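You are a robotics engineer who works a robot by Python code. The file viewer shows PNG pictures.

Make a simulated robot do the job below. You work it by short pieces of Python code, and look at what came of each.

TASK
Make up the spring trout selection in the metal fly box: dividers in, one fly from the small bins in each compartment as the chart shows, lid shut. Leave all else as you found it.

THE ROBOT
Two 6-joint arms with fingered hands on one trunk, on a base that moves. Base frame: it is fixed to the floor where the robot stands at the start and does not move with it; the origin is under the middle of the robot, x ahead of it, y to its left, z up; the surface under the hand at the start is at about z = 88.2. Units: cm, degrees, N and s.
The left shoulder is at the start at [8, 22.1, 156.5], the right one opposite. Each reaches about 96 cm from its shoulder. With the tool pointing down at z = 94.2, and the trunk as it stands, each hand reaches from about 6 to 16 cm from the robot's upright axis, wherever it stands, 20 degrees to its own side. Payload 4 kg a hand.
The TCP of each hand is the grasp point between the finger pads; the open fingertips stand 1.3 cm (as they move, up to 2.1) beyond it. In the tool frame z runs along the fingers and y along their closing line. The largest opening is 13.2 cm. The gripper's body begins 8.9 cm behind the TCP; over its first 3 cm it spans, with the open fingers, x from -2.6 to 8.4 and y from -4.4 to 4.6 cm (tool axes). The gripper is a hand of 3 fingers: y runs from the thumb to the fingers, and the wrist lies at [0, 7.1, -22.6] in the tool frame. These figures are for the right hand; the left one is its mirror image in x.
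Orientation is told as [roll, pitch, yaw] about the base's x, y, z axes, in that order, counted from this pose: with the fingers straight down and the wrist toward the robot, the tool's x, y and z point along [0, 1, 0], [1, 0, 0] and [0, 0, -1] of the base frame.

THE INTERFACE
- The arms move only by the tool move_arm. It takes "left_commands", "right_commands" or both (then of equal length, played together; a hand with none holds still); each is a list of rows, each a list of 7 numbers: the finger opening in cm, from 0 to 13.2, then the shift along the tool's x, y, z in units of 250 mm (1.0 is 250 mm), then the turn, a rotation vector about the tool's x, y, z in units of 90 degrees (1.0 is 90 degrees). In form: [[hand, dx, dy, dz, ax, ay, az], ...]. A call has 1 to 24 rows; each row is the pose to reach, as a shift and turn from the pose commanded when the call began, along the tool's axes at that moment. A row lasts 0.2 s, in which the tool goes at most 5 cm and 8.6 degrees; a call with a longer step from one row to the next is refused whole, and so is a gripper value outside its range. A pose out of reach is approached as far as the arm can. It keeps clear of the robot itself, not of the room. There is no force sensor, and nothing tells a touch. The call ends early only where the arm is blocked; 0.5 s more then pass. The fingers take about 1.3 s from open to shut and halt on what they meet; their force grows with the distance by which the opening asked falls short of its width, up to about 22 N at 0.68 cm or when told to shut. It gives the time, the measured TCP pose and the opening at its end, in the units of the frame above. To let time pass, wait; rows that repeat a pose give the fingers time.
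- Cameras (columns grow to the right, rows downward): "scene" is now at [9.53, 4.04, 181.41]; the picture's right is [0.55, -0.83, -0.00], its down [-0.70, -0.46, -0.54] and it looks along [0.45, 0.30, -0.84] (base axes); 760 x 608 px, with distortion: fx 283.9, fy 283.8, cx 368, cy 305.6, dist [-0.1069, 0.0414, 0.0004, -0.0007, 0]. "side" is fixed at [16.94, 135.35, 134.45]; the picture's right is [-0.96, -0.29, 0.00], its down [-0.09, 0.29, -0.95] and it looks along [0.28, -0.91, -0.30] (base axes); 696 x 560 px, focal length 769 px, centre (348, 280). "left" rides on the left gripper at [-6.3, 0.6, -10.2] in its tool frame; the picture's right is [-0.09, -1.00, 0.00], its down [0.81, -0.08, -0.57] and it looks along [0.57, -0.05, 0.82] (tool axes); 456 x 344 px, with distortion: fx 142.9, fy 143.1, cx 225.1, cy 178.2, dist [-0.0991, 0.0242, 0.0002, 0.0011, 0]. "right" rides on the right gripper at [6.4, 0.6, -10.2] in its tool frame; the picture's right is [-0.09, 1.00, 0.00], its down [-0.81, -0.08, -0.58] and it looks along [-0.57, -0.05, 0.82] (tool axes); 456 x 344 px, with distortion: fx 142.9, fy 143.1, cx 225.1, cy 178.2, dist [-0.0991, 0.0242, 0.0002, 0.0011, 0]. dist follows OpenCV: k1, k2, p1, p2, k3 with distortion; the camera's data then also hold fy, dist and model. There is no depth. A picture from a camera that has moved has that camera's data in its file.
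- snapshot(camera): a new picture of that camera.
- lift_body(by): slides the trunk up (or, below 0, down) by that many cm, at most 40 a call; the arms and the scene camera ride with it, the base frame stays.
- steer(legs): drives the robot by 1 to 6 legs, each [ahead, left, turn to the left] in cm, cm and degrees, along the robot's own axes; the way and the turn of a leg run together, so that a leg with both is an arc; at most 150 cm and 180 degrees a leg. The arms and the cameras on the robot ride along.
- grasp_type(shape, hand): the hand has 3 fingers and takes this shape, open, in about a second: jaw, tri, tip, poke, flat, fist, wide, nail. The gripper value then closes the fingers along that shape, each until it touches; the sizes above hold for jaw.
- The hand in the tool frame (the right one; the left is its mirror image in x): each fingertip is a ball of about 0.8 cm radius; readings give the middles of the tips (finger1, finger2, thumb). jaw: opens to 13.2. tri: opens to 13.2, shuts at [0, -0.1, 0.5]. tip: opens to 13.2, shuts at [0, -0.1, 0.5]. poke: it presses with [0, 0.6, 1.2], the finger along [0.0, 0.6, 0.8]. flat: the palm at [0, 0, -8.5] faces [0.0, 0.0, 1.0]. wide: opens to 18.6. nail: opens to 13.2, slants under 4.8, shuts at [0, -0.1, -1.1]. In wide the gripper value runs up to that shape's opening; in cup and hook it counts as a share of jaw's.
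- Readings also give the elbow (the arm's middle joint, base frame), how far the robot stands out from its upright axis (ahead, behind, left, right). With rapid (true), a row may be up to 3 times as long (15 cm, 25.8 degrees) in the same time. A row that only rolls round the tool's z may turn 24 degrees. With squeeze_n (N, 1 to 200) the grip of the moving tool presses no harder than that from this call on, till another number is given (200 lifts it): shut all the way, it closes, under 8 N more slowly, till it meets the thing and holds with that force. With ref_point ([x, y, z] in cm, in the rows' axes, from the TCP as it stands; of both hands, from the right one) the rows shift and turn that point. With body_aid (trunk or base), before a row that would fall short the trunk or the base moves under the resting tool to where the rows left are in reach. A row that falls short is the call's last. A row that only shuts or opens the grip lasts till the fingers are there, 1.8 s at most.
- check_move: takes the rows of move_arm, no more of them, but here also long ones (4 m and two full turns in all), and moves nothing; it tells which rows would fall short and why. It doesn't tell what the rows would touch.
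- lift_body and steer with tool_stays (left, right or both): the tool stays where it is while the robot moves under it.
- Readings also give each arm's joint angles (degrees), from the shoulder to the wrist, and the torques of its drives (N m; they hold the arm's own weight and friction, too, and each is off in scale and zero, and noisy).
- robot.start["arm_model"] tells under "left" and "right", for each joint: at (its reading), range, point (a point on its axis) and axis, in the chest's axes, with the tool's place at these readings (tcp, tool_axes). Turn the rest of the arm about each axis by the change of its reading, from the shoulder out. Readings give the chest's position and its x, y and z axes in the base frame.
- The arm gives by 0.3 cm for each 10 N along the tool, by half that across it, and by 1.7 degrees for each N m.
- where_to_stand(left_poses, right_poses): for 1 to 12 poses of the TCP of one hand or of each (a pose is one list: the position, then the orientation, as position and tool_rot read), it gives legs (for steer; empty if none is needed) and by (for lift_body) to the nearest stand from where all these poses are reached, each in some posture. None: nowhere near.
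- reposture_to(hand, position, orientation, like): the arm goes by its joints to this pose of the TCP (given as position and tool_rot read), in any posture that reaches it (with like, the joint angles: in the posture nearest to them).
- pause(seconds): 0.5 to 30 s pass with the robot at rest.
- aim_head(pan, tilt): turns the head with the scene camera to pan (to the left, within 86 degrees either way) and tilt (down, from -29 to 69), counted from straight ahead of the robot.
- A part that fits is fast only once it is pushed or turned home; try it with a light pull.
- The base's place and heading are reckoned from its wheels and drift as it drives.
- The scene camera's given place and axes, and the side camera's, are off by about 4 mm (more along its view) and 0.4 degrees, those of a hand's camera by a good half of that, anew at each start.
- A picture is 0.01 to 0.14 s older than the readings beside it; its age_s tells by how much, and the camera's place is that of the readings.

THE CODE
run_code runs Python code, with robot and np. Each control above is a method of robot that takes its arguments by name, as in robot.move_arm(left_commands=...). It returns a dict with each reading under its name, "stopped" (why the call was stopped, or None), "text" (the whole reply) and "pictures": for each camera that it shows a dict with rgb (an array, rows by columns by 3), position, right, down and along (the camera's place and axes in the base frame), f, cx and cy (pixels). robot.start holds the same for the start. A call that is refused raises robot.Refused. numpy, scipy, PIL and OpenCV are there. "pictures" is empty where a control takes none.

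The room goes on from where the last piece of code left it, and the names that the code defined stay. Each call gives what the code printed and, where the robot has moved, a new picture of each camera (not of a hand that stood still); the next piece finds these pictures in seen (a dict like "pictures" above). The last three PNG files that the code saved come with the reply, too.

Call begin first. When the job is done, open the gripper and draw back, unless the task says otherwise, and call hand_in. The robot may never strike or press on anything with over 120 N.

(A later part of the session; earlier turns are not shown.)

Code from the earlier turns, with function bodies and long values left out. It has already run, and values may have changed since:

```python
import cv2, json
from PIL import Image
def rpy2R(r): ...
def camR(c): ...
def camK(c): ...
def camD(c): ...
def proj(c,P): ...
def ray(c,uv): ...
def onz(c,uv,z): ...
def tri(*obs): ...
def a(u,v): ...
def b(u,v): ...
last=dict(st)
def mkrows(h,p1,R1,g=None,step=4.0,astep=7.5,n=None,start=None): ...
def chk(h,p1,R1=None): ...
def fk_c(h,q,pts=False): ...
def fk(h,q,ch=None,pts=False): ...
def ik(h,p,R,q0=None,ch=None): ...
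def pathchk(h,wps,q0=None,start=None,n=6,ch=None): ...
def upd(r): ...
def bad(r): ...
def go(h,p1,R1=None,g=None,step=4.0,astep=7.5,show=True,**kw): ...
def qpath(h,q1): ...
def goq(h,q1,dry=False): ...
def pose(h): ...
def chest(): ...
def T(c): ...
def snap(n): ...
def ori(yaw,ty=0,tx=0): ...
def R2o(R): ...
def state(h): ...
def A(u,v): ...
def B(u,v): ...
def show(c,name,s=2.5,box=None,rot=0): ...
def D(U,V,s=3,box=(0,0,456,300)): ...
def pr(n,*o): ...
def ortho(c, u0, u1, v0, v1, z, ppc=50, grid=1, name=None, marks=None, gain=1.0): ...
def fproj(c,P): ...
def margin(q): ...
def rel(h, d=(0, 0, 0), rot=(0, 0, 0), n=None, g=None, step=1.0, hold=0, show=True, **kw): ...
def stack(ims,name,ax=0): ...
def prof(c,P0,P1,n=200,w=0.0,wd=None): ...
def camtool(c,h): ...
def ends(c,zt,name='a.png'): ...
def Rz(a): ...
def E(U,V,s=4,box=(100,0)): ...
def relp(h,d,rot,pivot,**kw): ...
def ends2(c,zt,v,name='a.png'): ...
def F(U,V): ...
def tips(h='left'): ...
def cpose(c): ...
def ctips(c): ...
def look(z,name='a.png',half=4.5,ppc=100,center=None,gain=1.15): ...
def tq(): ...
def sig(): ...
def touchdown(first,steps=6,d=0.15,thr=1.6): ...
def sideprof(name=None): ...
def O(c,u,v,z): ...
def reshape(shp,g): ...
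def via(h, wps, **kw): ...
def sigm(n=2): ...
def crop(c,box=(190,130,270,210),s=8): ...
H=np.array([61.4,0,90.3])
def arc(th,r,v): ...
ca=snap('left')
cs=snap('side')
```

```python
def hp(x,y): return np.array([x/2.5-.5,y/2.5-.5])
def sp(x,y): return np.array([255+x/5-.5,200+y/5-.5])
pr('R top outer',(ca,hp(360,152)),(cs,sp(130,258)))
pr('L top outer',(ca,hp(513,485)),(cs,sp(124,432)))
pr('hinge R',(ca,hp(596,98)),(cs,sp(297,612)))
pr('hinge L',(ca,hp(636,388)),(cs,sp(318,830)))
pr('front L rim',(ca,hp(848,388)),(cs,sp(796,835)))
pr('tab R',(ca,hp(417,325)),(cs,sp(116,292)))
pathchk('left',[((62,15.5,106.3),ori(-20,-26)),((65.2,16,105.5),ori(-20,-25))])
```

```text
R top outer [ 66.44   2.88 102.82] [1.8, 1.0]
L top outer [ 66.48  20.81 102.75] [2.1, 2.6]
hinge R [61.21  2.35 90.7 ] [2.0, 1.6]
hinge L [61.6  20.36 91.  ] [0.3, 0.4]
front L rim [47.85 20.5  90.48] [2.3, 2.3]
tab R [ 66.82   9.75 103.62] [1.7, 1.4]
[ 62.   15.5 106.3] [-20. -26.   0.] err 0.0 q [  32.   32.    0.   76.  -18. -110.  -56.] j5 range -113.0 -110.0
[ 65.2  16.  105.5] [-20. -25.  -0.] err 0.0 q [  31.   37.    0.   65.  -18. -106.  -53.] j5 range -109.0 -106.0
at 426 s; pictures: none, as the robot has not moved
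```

```python
H=np.array([61.35,0,90.5])
def lidp(th,r,n,v):
    t=np.radians(th); return np.array([H[0]-r*np.cos(t)+n*np.sin(t),v,H[2]+r*np.sin(t)+n*np.cos(t)])
def lidc(P,th):
    t=np.radians(th); d=np.array(P)-H; return round(-d[0]*np.cos(t)+d[2]*np.sin(t),2), round(d[0]*np.sin(t)+d[2]*np.cos(t),2)
def cage(th,tilt,rm,n=0.35,v=10.9,yaw=-20):
    R=ori(yaw,tilt); p=lidp(th,rm,n,v)-R@np.array([-0.6,0,0.45]); p[1]=v; return p,R
p,R=cage(110,-25,10.3,0.55); print(p)
pathchk('left',[((62,11,106.3),ori(-20,-27)),((65.6,10.9,105),ori(-20,-25)),((65.6,10.9,102),ori(-20,-25)),(p,R)])
via('left',[((62,11,106.3),ori(-20,-27),3),((65.7,10.9,105.6),ori(-20,-25),3)])
ca=snap('left'); print(ctips(ca),[lidc(t,110) for t in ctips(ca)])
show(ca,'a.png',2.5); show(snap('side'),'b.png',5,(255,200,445,410))
```

```text
[ 65.39  10.9  100.49]
[ 62.   11.  106.3] [-20. -27.  -0.] err 0.0 q [  28.   27.    0.   83.  -18. -113.  -53.] j5 range -114.0 -113.0
[ 65.6  10.9 105. ] [-20. -25.  -0.] err 0.0 q [  26.   33.    0.   71.  -18. -109.  -50.] j5 range -112.0 -109.0
[ 65.6  10.9 102. ] [-20. -25.  -0.] err 0.0 q [  26.   33.    0.   67.  -18. -105.  -48.] j5 range -109.0 -105.0
[ 65.39  10.9  100.49] [-20. -25.  -0.] err 0.0 q [  26.   32.    0.   65.  -18. -103.  -47.] j5 range -105.0 -103.0
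left [ 65.84  10.78 105.64] [-19.9 -24.9   0.1] grip 4.1 q [26.2, 32.8, 0.0, 73.3, -18.5, -110.9, -50.1] t 427.7
[[ 67.97   8.68 106.08]
 [ 68.64  10.88 106.4 ]
 [ 63.33  11.8  104.07]] [(np.float64(16.91), np.float64(0.9)), (np.float64(17.44), np.float64(1.41)), (np.float64(13.43), np.float64(-2.78))]
at 428 s; pictures: scene, left, side, a.png, b.png
```

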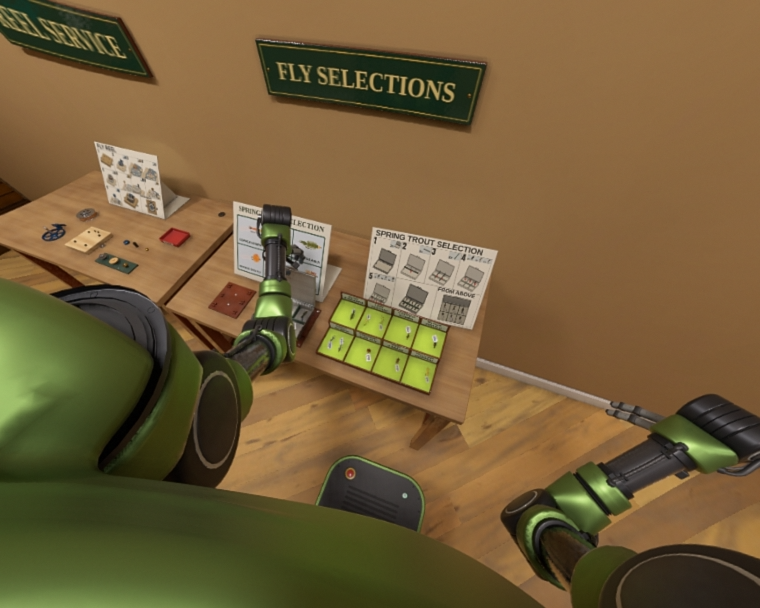

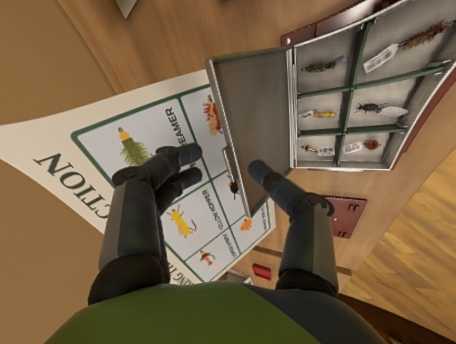

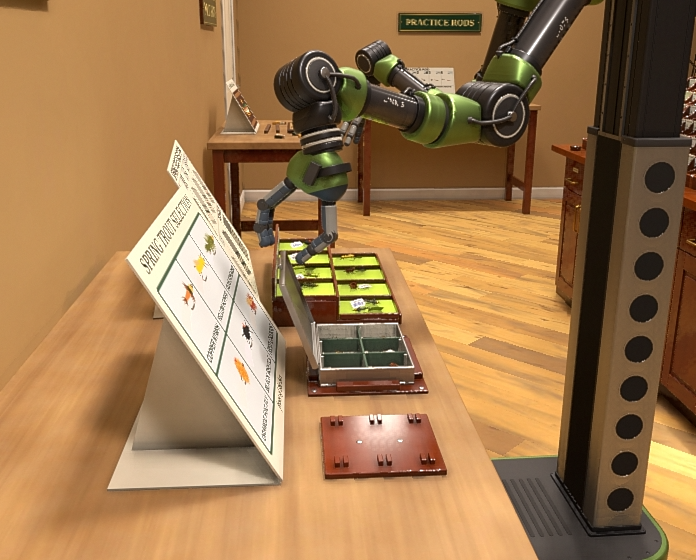

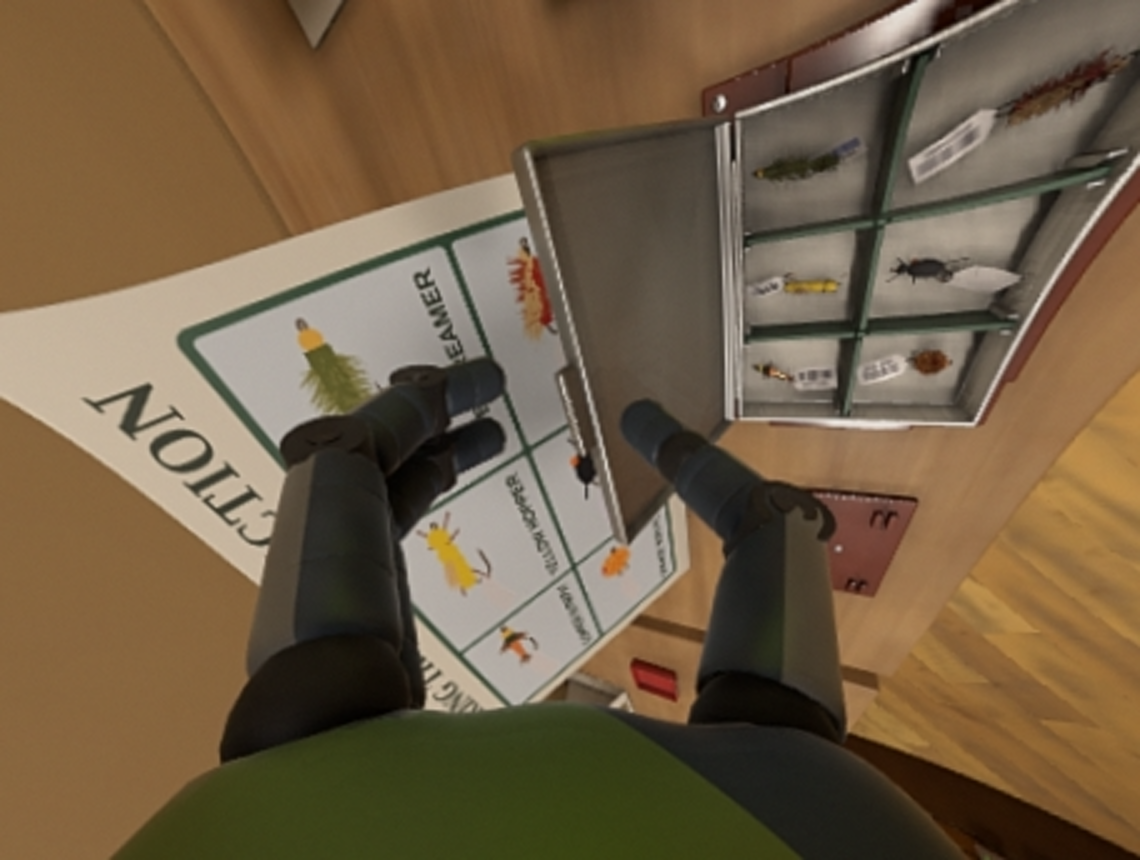

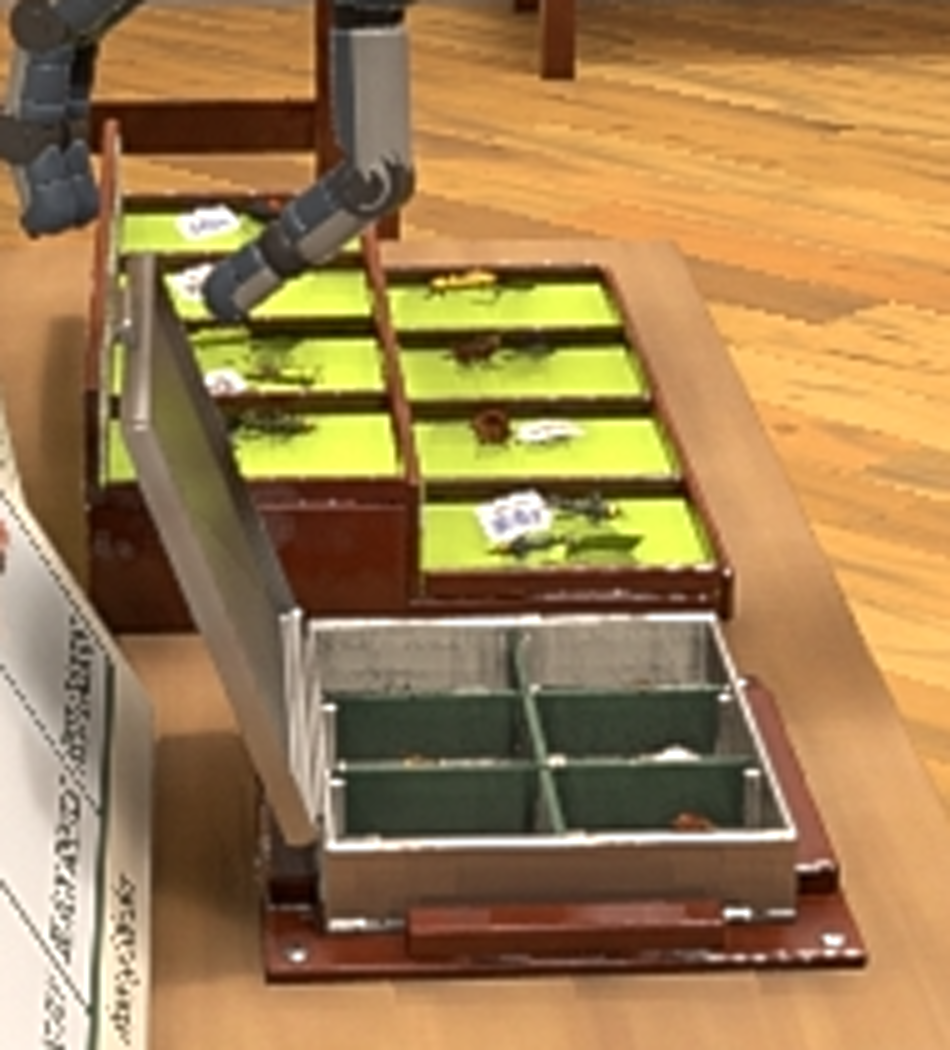

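```python
via('left',[((65.8,10.9,102.3),ori(-20,-25),4),((65.4,10.9,100.5),ori(-20,-25),3)])
c0=snap('left'); s0=snap('side'); print(sig(),[lidc(t,110) for t in ctips(c0)])
p,R=cage(102,-26,10.5,0.35); p2,R2=cage(94,-27,10.7,0.35)
via('left',[(p,R,4),(p2,R2,4)])
ca=snap('left'); print(sig(),[lidc(t,94) for t in ctips(ca)])
def sc(c,box=(250,200,440,410),s=4):
    x0,y0,x1,y1=box; return cv2.resize(c['rgb'][y0:y1,x0:x1],None,fx=s,fy=s,interpolation=cv2.INTER_CUBIC)
Image.fromarray(np.hstack([sc(s0),sc(snap('side'))])).save('b.png')
Image.fromarray(np.hstack([sc(c,(130,0,456,260),2.5) for c in (c0,ca)])).save('a.png')
```

```text
left [ 65.33  10.88 100.4 ] [-20.  -25.1  -0. ] grip 4.1 q [26.4, 31.3, 0.0, 67.4, -17.8, -103.7, -47.9] t 429.6
25.85 [(np.float64(12.07), np.float64(2.25)), (np.float64(12.6), np.float64(2.77)), (np.float64(8.59), np.float64(-1.42))]
left [ 62.49  10.94 101.63] [-20.1 -26.9  -0.2] grip 4.1 q [28.3, 25.9, 0.0, 77.9, -17.1, -106.6, -50.7] t 431.6
24.85 [(np.float64(11.95), np.float64(2.45)), (np.float64(12.33), np.float64(3.08)), (np.float64(9.47), np.float64(-1.96))]
at 432 s; pictures: scene, left, side, b.png, a.png
```

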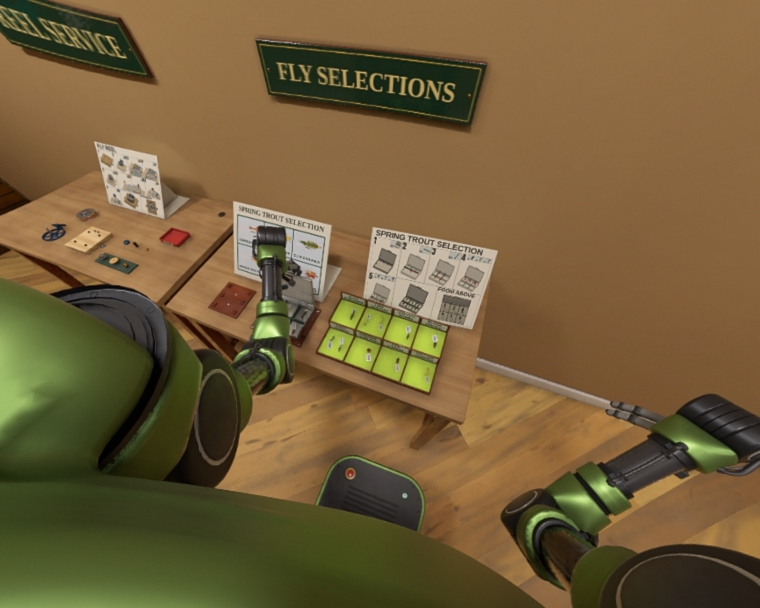

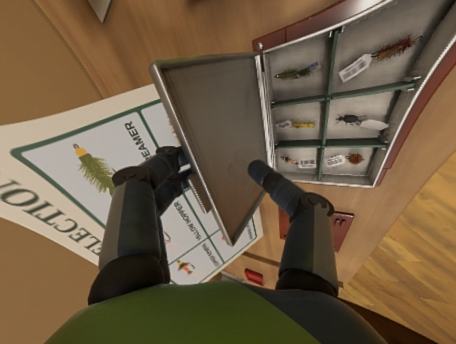

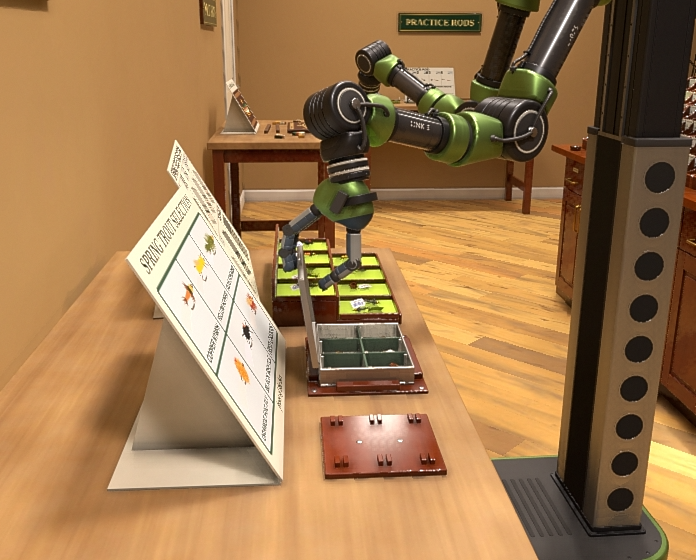

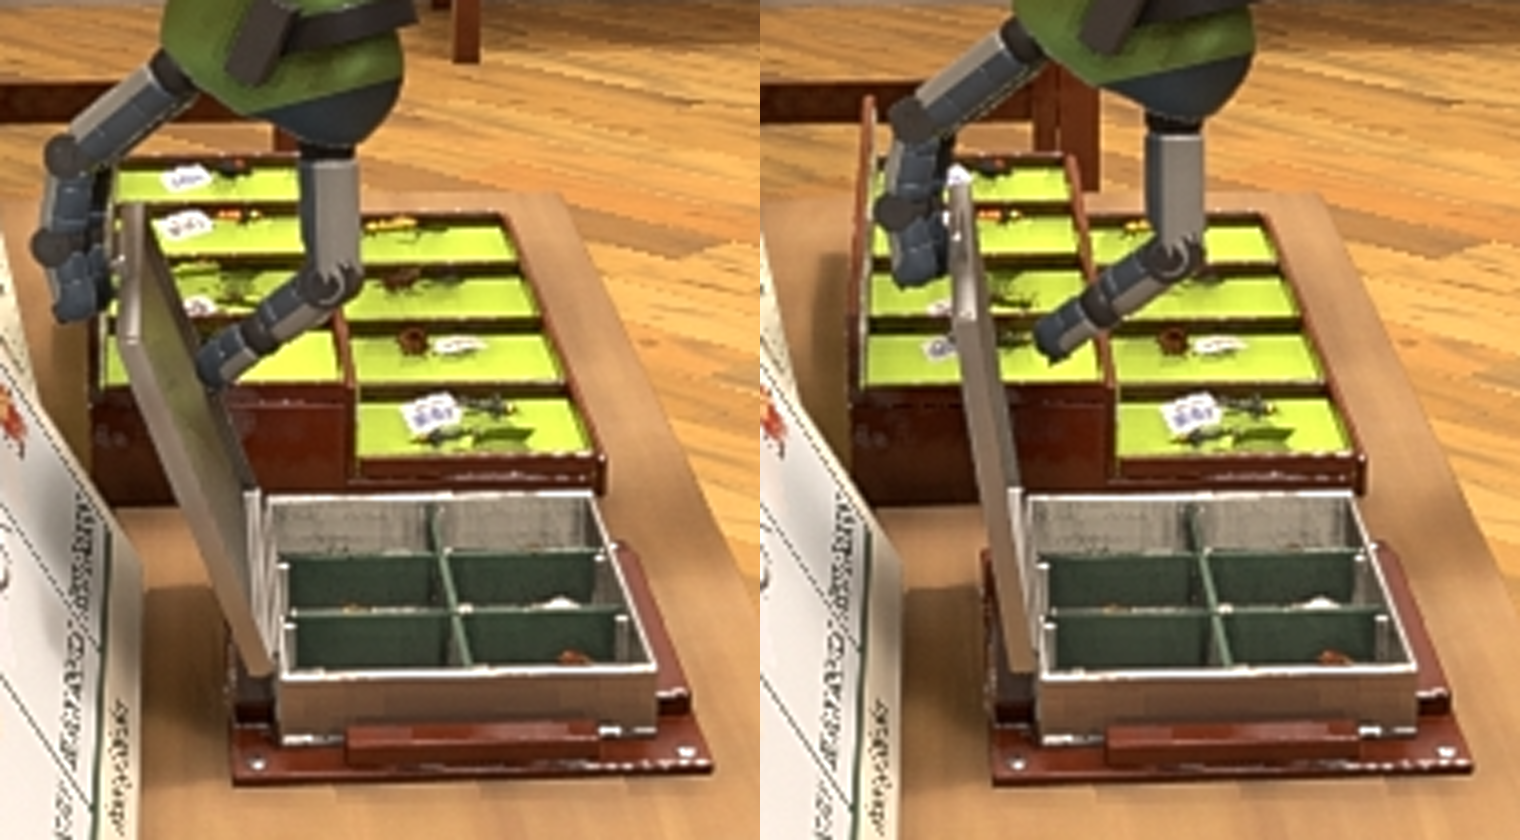

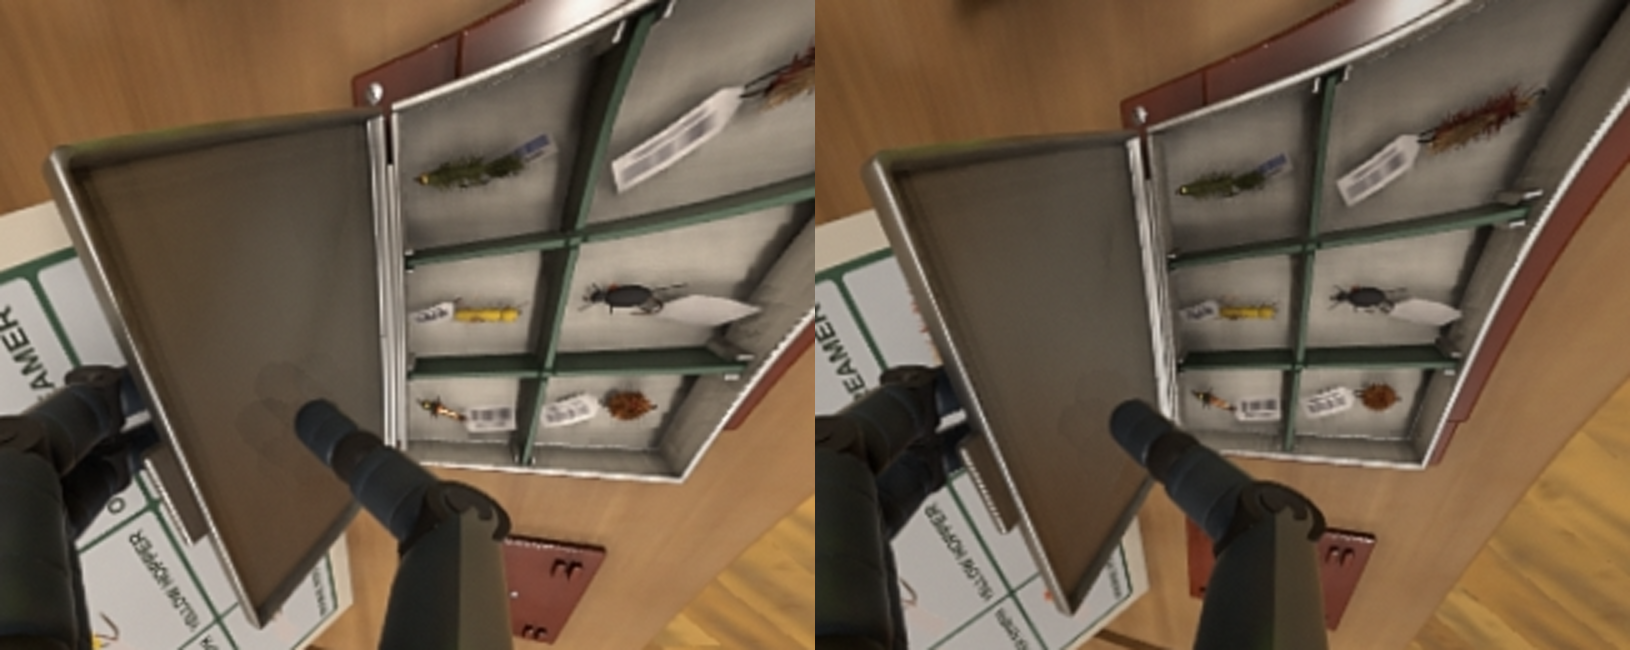

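```python
rel('left',g=2.4,n=1,hold=1,show=False)
via('left',[cage(86,-28,11.1)+(4,),cage(78,-29,11.3)+(4,),cage(70,-31,11.5)+(4,),cage(62,-33,11.6)+(4,)])
ca=snap('left'); print(sig(),[lidc(t,62) for t in ctips(ca)])
Image.fromarray(sc(snap('side'),s=5)).save('b.png')
show(ca,'a.png',2.5)
```

```text
left [ 56.17  10.85 101.38] [-20.4 -32.8  -0.3] grip 2.35 q [33.3, 14.1, 0.0, 93.8, -13.9, -104.6, -54.5] t 436.9
21.34 [(np.float64(11.75), np.float64(1.84)), (np.float64(11.85), np.float64(2.71)), (np.float64(11.55), np.float64(-1.62))]
at 437 s; pictures: scene, left, side, b.png, a.png
```

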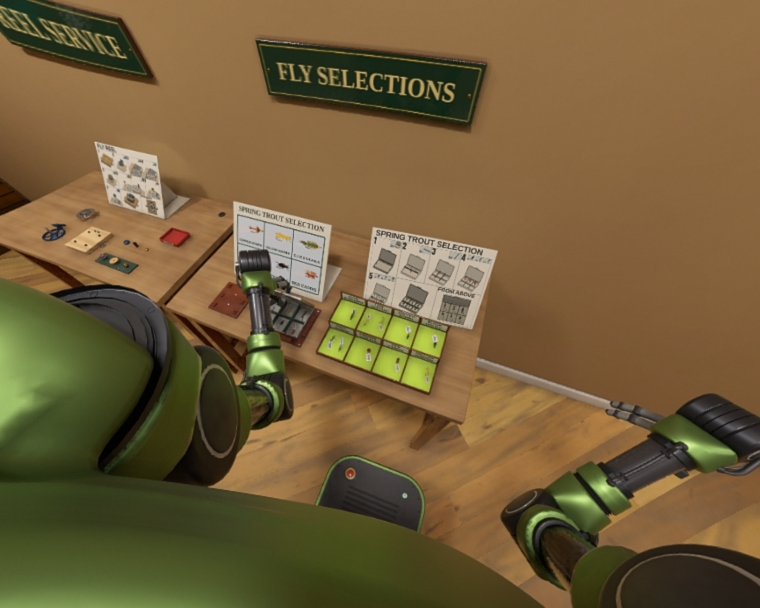

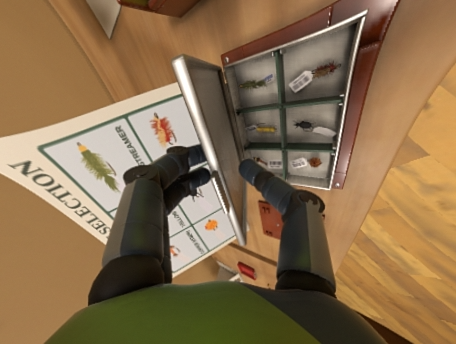

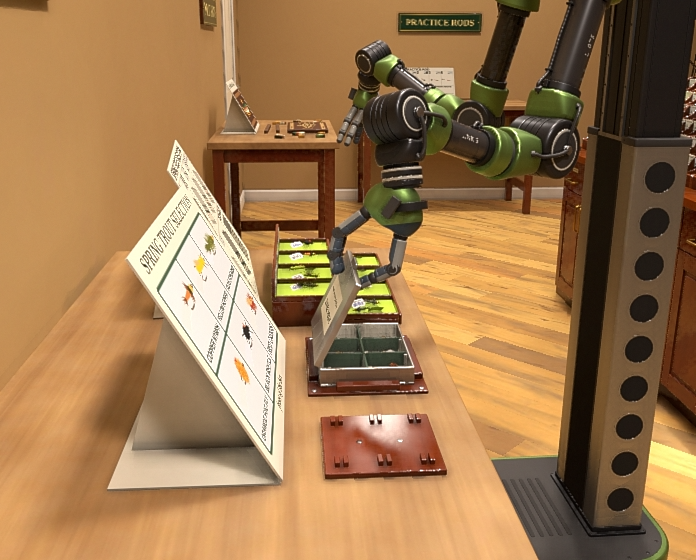

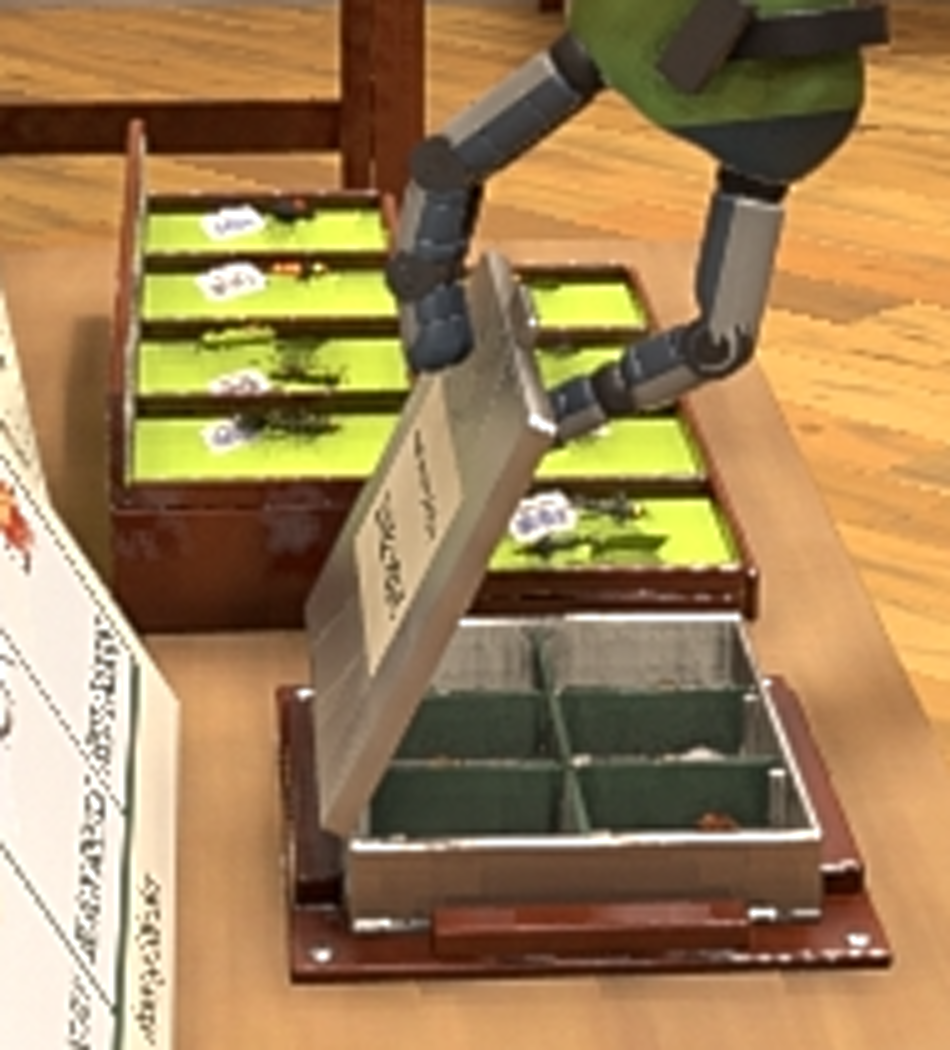

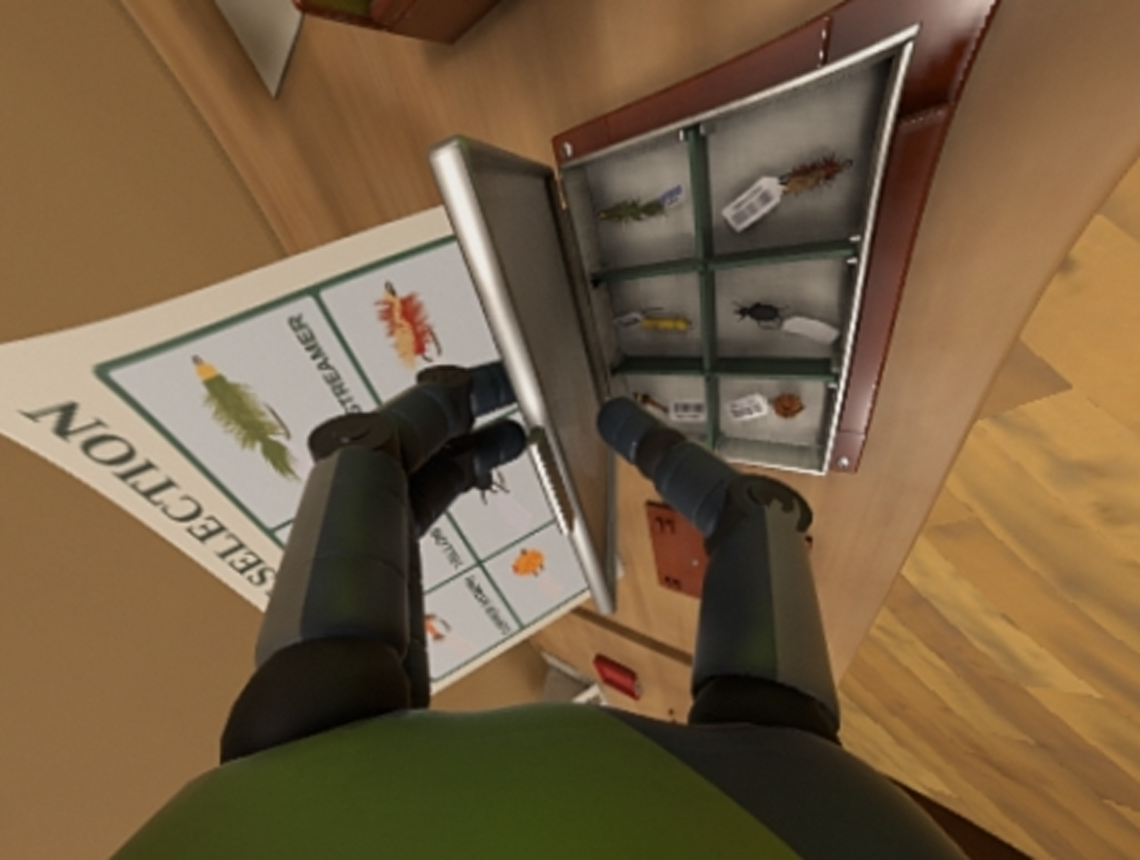

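```python
wp=[cage(54,-36,11.7)+(4,),cage(45,-40,11.8)+(4,),cage(36,-44,11.9)+(4,),cage(27,-47,12.1)+(4,)]
pathchk('left',[w[:2] for w in wp])
via('left',wp)
ca=snap('left'); print(sig(),[lidc(t,27) for t in ctips(ca)],ctips(ca))
Image.fromarray(sc(snap('side'),(280,220,470,410),s=5)).save('b.png')
show(ca,'a.png',2.5)
```

```text
[ 54.66  10.9  100.66] [-20. -36.  -0.] err 0.0 q [  35.   11.    0.   96.  -12. -101.  -55.] j5 range -104.0 -101.0
[53.12 10.9  99.57] [-20. -40.  -0.] err 0.0 q [ 38.   7.   0.  98.  -9. -96. -56.] j5 range -100.0 -96.0
[51.76 10.9  98.24] [-20. -44.  -0.] err 0.0 q [ 40.   3.   0.  99.  -6. -90. -57.] j5 range -95.0 -90.0
[50.54 10.9  96.76] [-20. -47.  -0.] err 0.0 q [ 42.   0.   0.  99.  -3. -84. -58.] j5 range -89.0 -84.0
left [50.46 10.89 96.86] [-20.  -47.1   0. ] grip 2.38 q [42.7, -0.2, 0.0, 99.9, -3.2, -84.6, -58.3] t 440.7
16.42 [(np.float64(11.67), np.float64(1.95)), (np.float64(11.48), np.float64(2.79)), (np.float64(12.72), np.float64(-1.36))] [[51.83  8.99 97.53]
 [52.39 11.28 98.2 ]
 [49.4  11.55 95.07]]
at 441 s; pictures: scene, left, side, b.png, a.png
```

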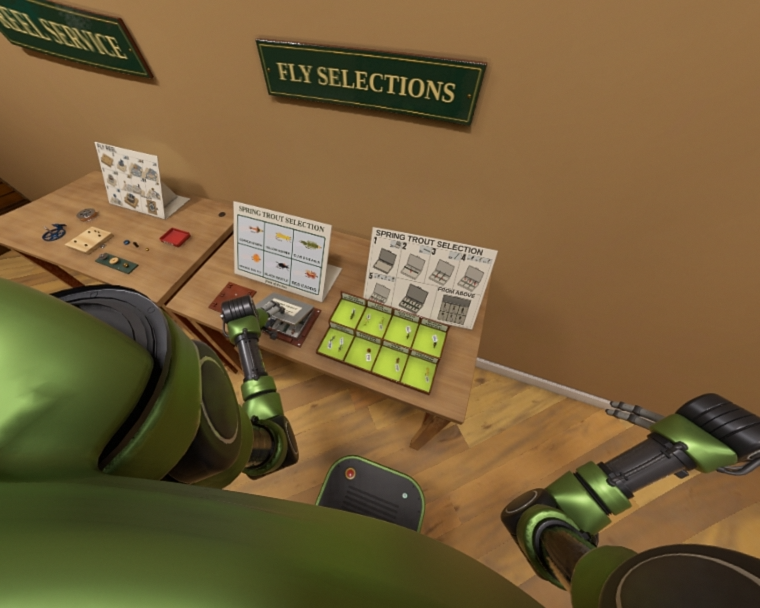

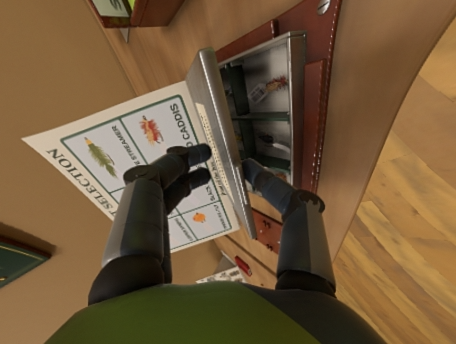

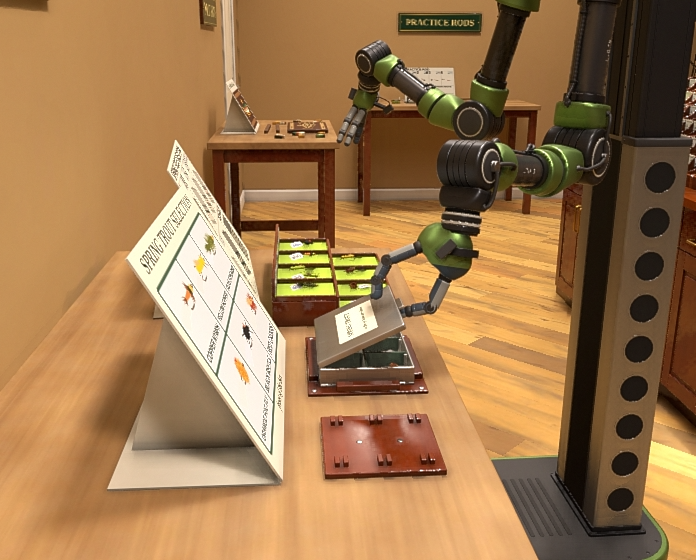

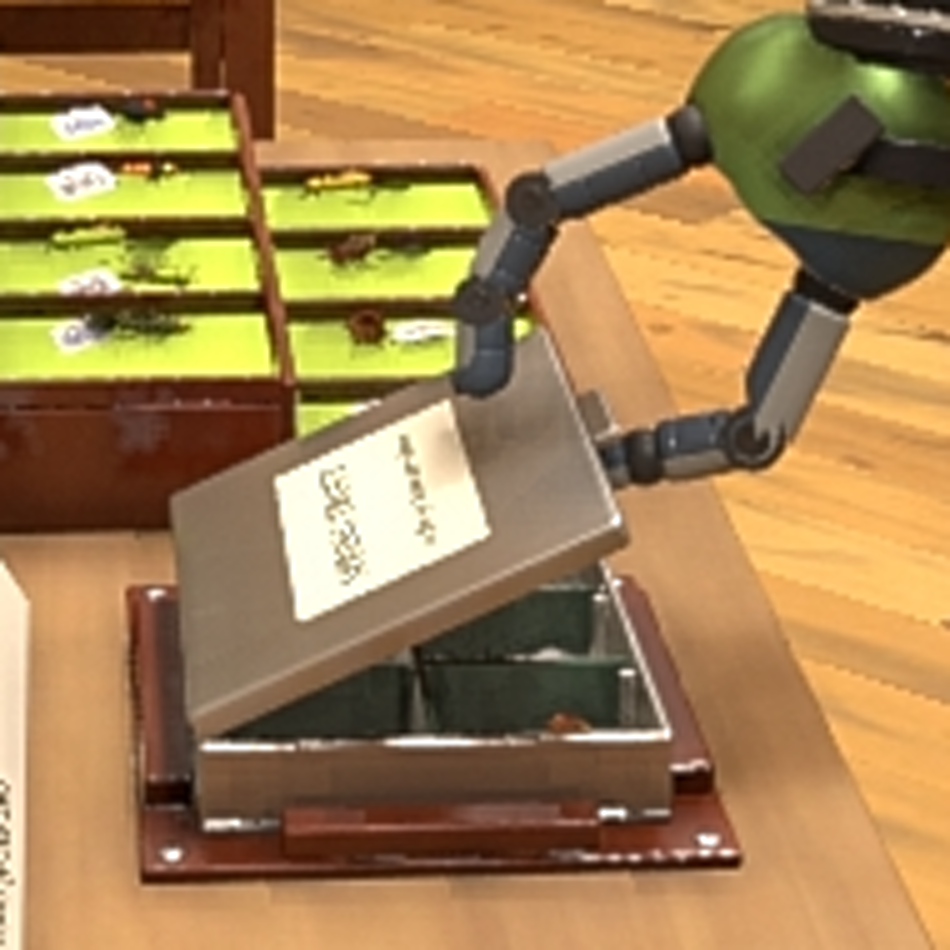

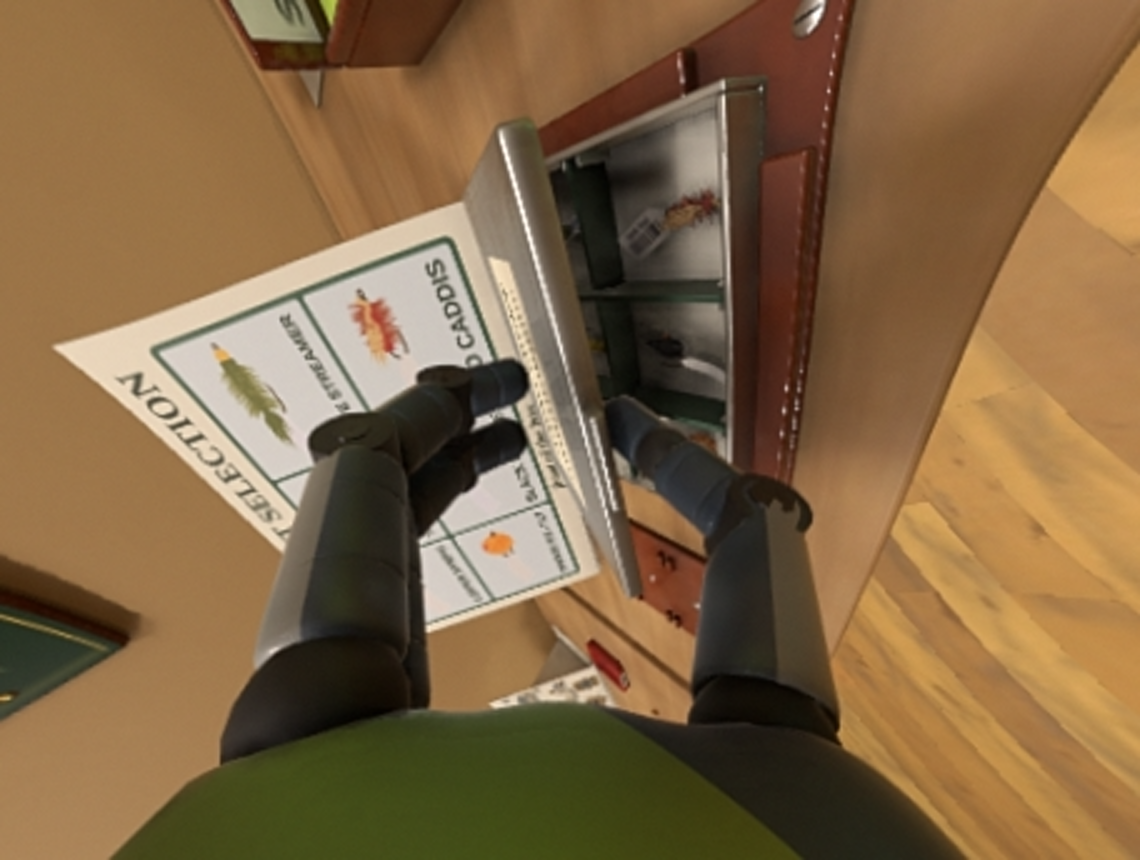

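```python
rel('left',g=3.0,n=1,hold=1,show=False)
tt=np.array(last['left_fingertips'])[2]; print(tt)
def thumbat(P,tilt=-47): R=ori(-20,tilt); return np.array(P,float)+np.array([0.1,0,0])-R@tt,R
wp=[thumbat((48.5,11.6,93.2))+(5,),thumbat((47.9,11.6,91.5))+(5,)]
pathchk('left',[w[:2] for w in wp]+[thumbat((46.5,11.6,89.8)),thumbat((45,11.6,89.8))])
via('left',wp)
ca=snap('left'); print(sig(),ctips(ca))
Image.fromarray(sc(snap('side'),(295,270,470,410),s=6)).save('b.png')
show(ca,'a.png',2.5)
```

```text
[-0.03 -2.4   0.38]
[49.87 10.81 95.12] [-20. -47.  -0.] err 0.0 q [ 43.  -1.   0.  97.  -3. -82. -58.] j5 range -84.0 -82.0
[49.27 10.81 93.42] [-20. -47.  -0.] err 0.0 q [ 44.  -1.   0.  95.  -3. -79. -59.] j5 range -81.0 -79.0
[47.87 10.81 91.72] [-20. -47.  -0.] err 0.0 q [ 45.  -3.   0.  94.  -3. -76. -60.] j5 range -78.0 -76.0
[46.37 10.81 91.72] [-20. -47.  -0.] err 0.0 q [ 47.  -4.   0.  95.  -2. -76. -62.] j5 range -76.0 -76.0
left [49.32 10.78 93.31] [-20.1 -47.2  -0.1] grip 2.93 q [44.0, -1.6, 0.0, 95.7, -2.9, -78.9, -59.3] t 443.8
15.83 [[50.76  8.9  94.33]
 [51.33 11.14 94.97]
 [47.91 11.6  91.46]]
at 444 s; pictures: scene, left, side, b.png, a.png
```

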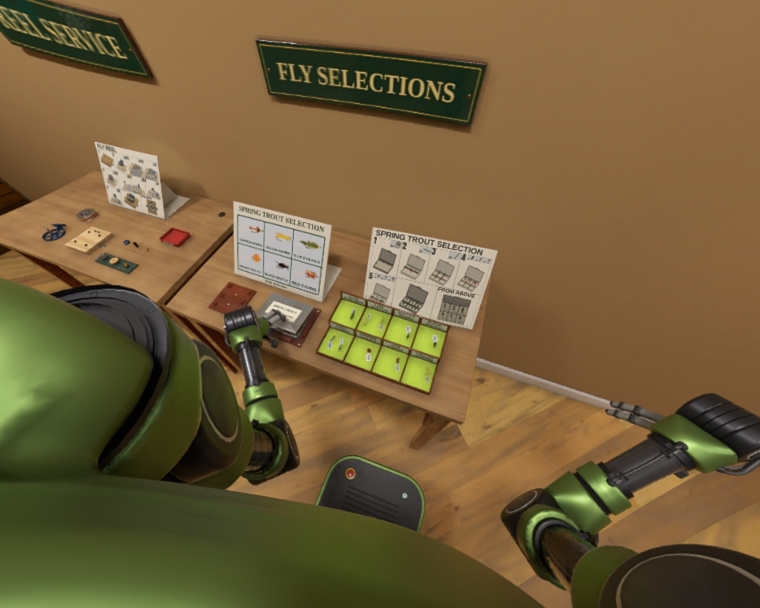

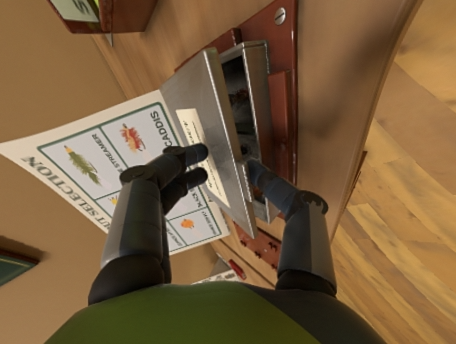

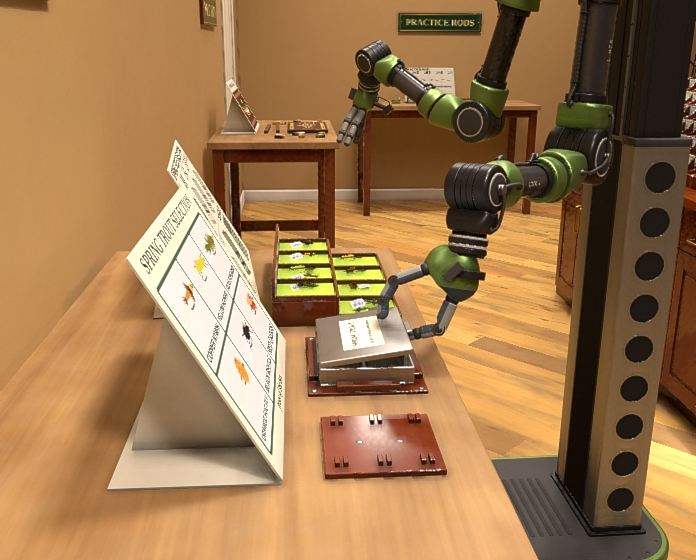

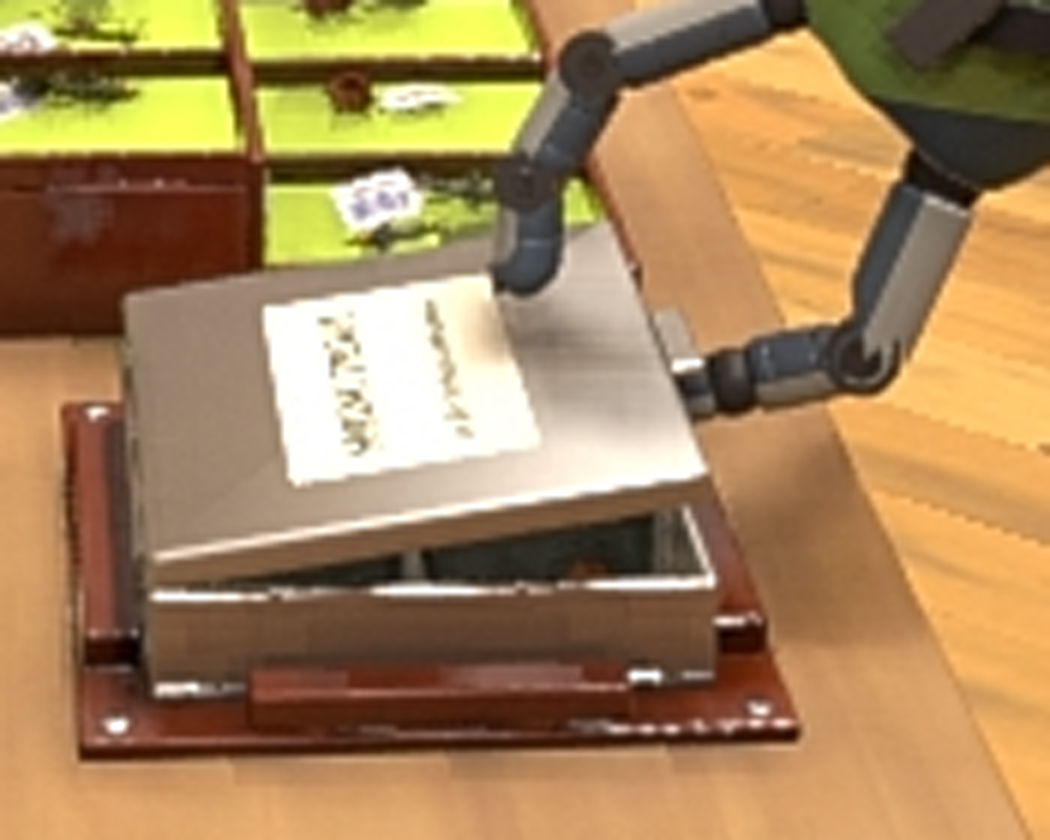

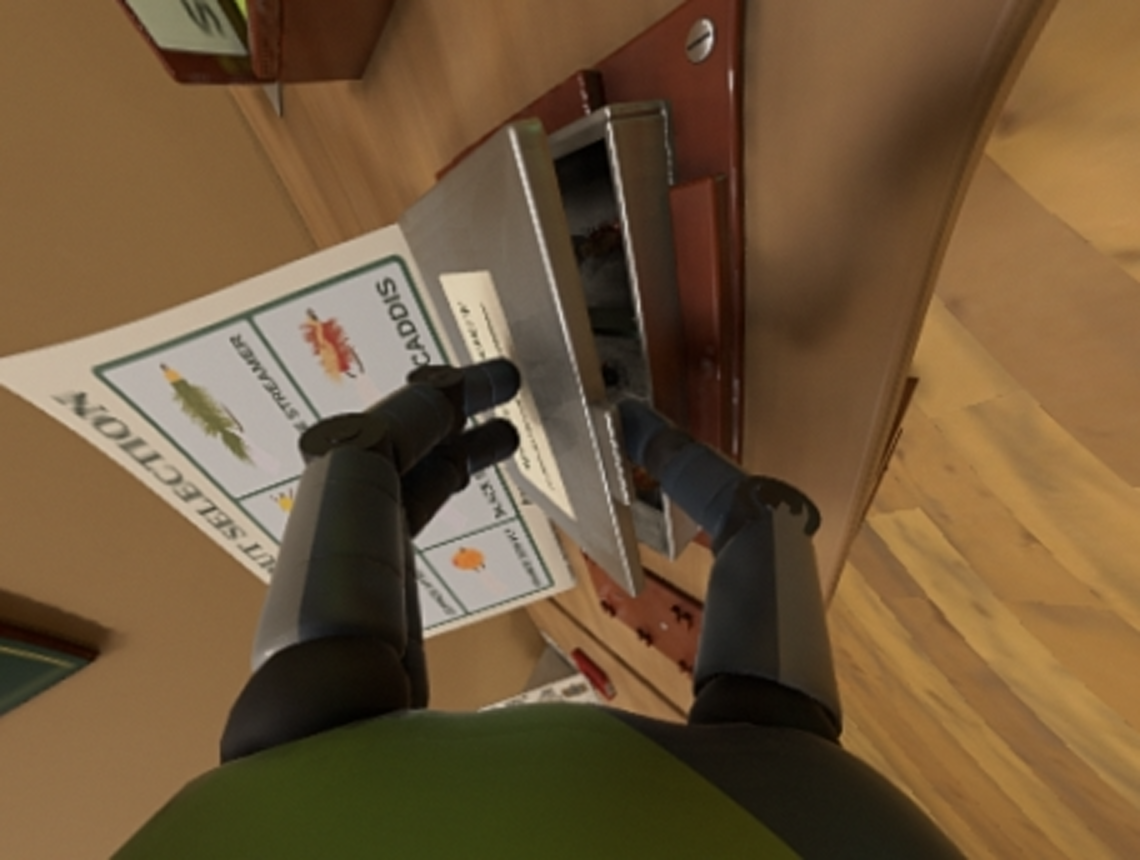

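```python
via('left',[thumbat((46.65,11.6,91.1))+(5,),thumbat((46.5,11.6,90.0))+(5,),thumbat((45.2,11.6,89.8))+(4,)])
ca=snap('left'); print(sig(),ctips(ca))
s1=snap('side')
via('left',[thumbat((44.5,11.6,93))+(4,)])
Image.fromarray(sc(s1,(295,290,470,410),s=7)).save('b.png')
show(ca,'a.png',2.5)
```

```text
left [46.71 11.11 91.62] [-20.1 -47.1  -0.1] grip 3.1 q [47.1, -4.2, 0.0, 95.7, -2.1, -76.2, -62.3] t 447.0
15.46 [[48.05  8.95 92.81]
 [48.63 11.19 93.45]
 [45.21 11.65 89.93]]
left [45.83 10.51 95.04] [-19.8 -47.    0.4] grip 3.1 q [47.6, -5.7, 0.0, 102.8, -1.9, -81.7, -63.1] t 448.4
at 448 s; pictures: scene, left, side, b.png, a.png
```

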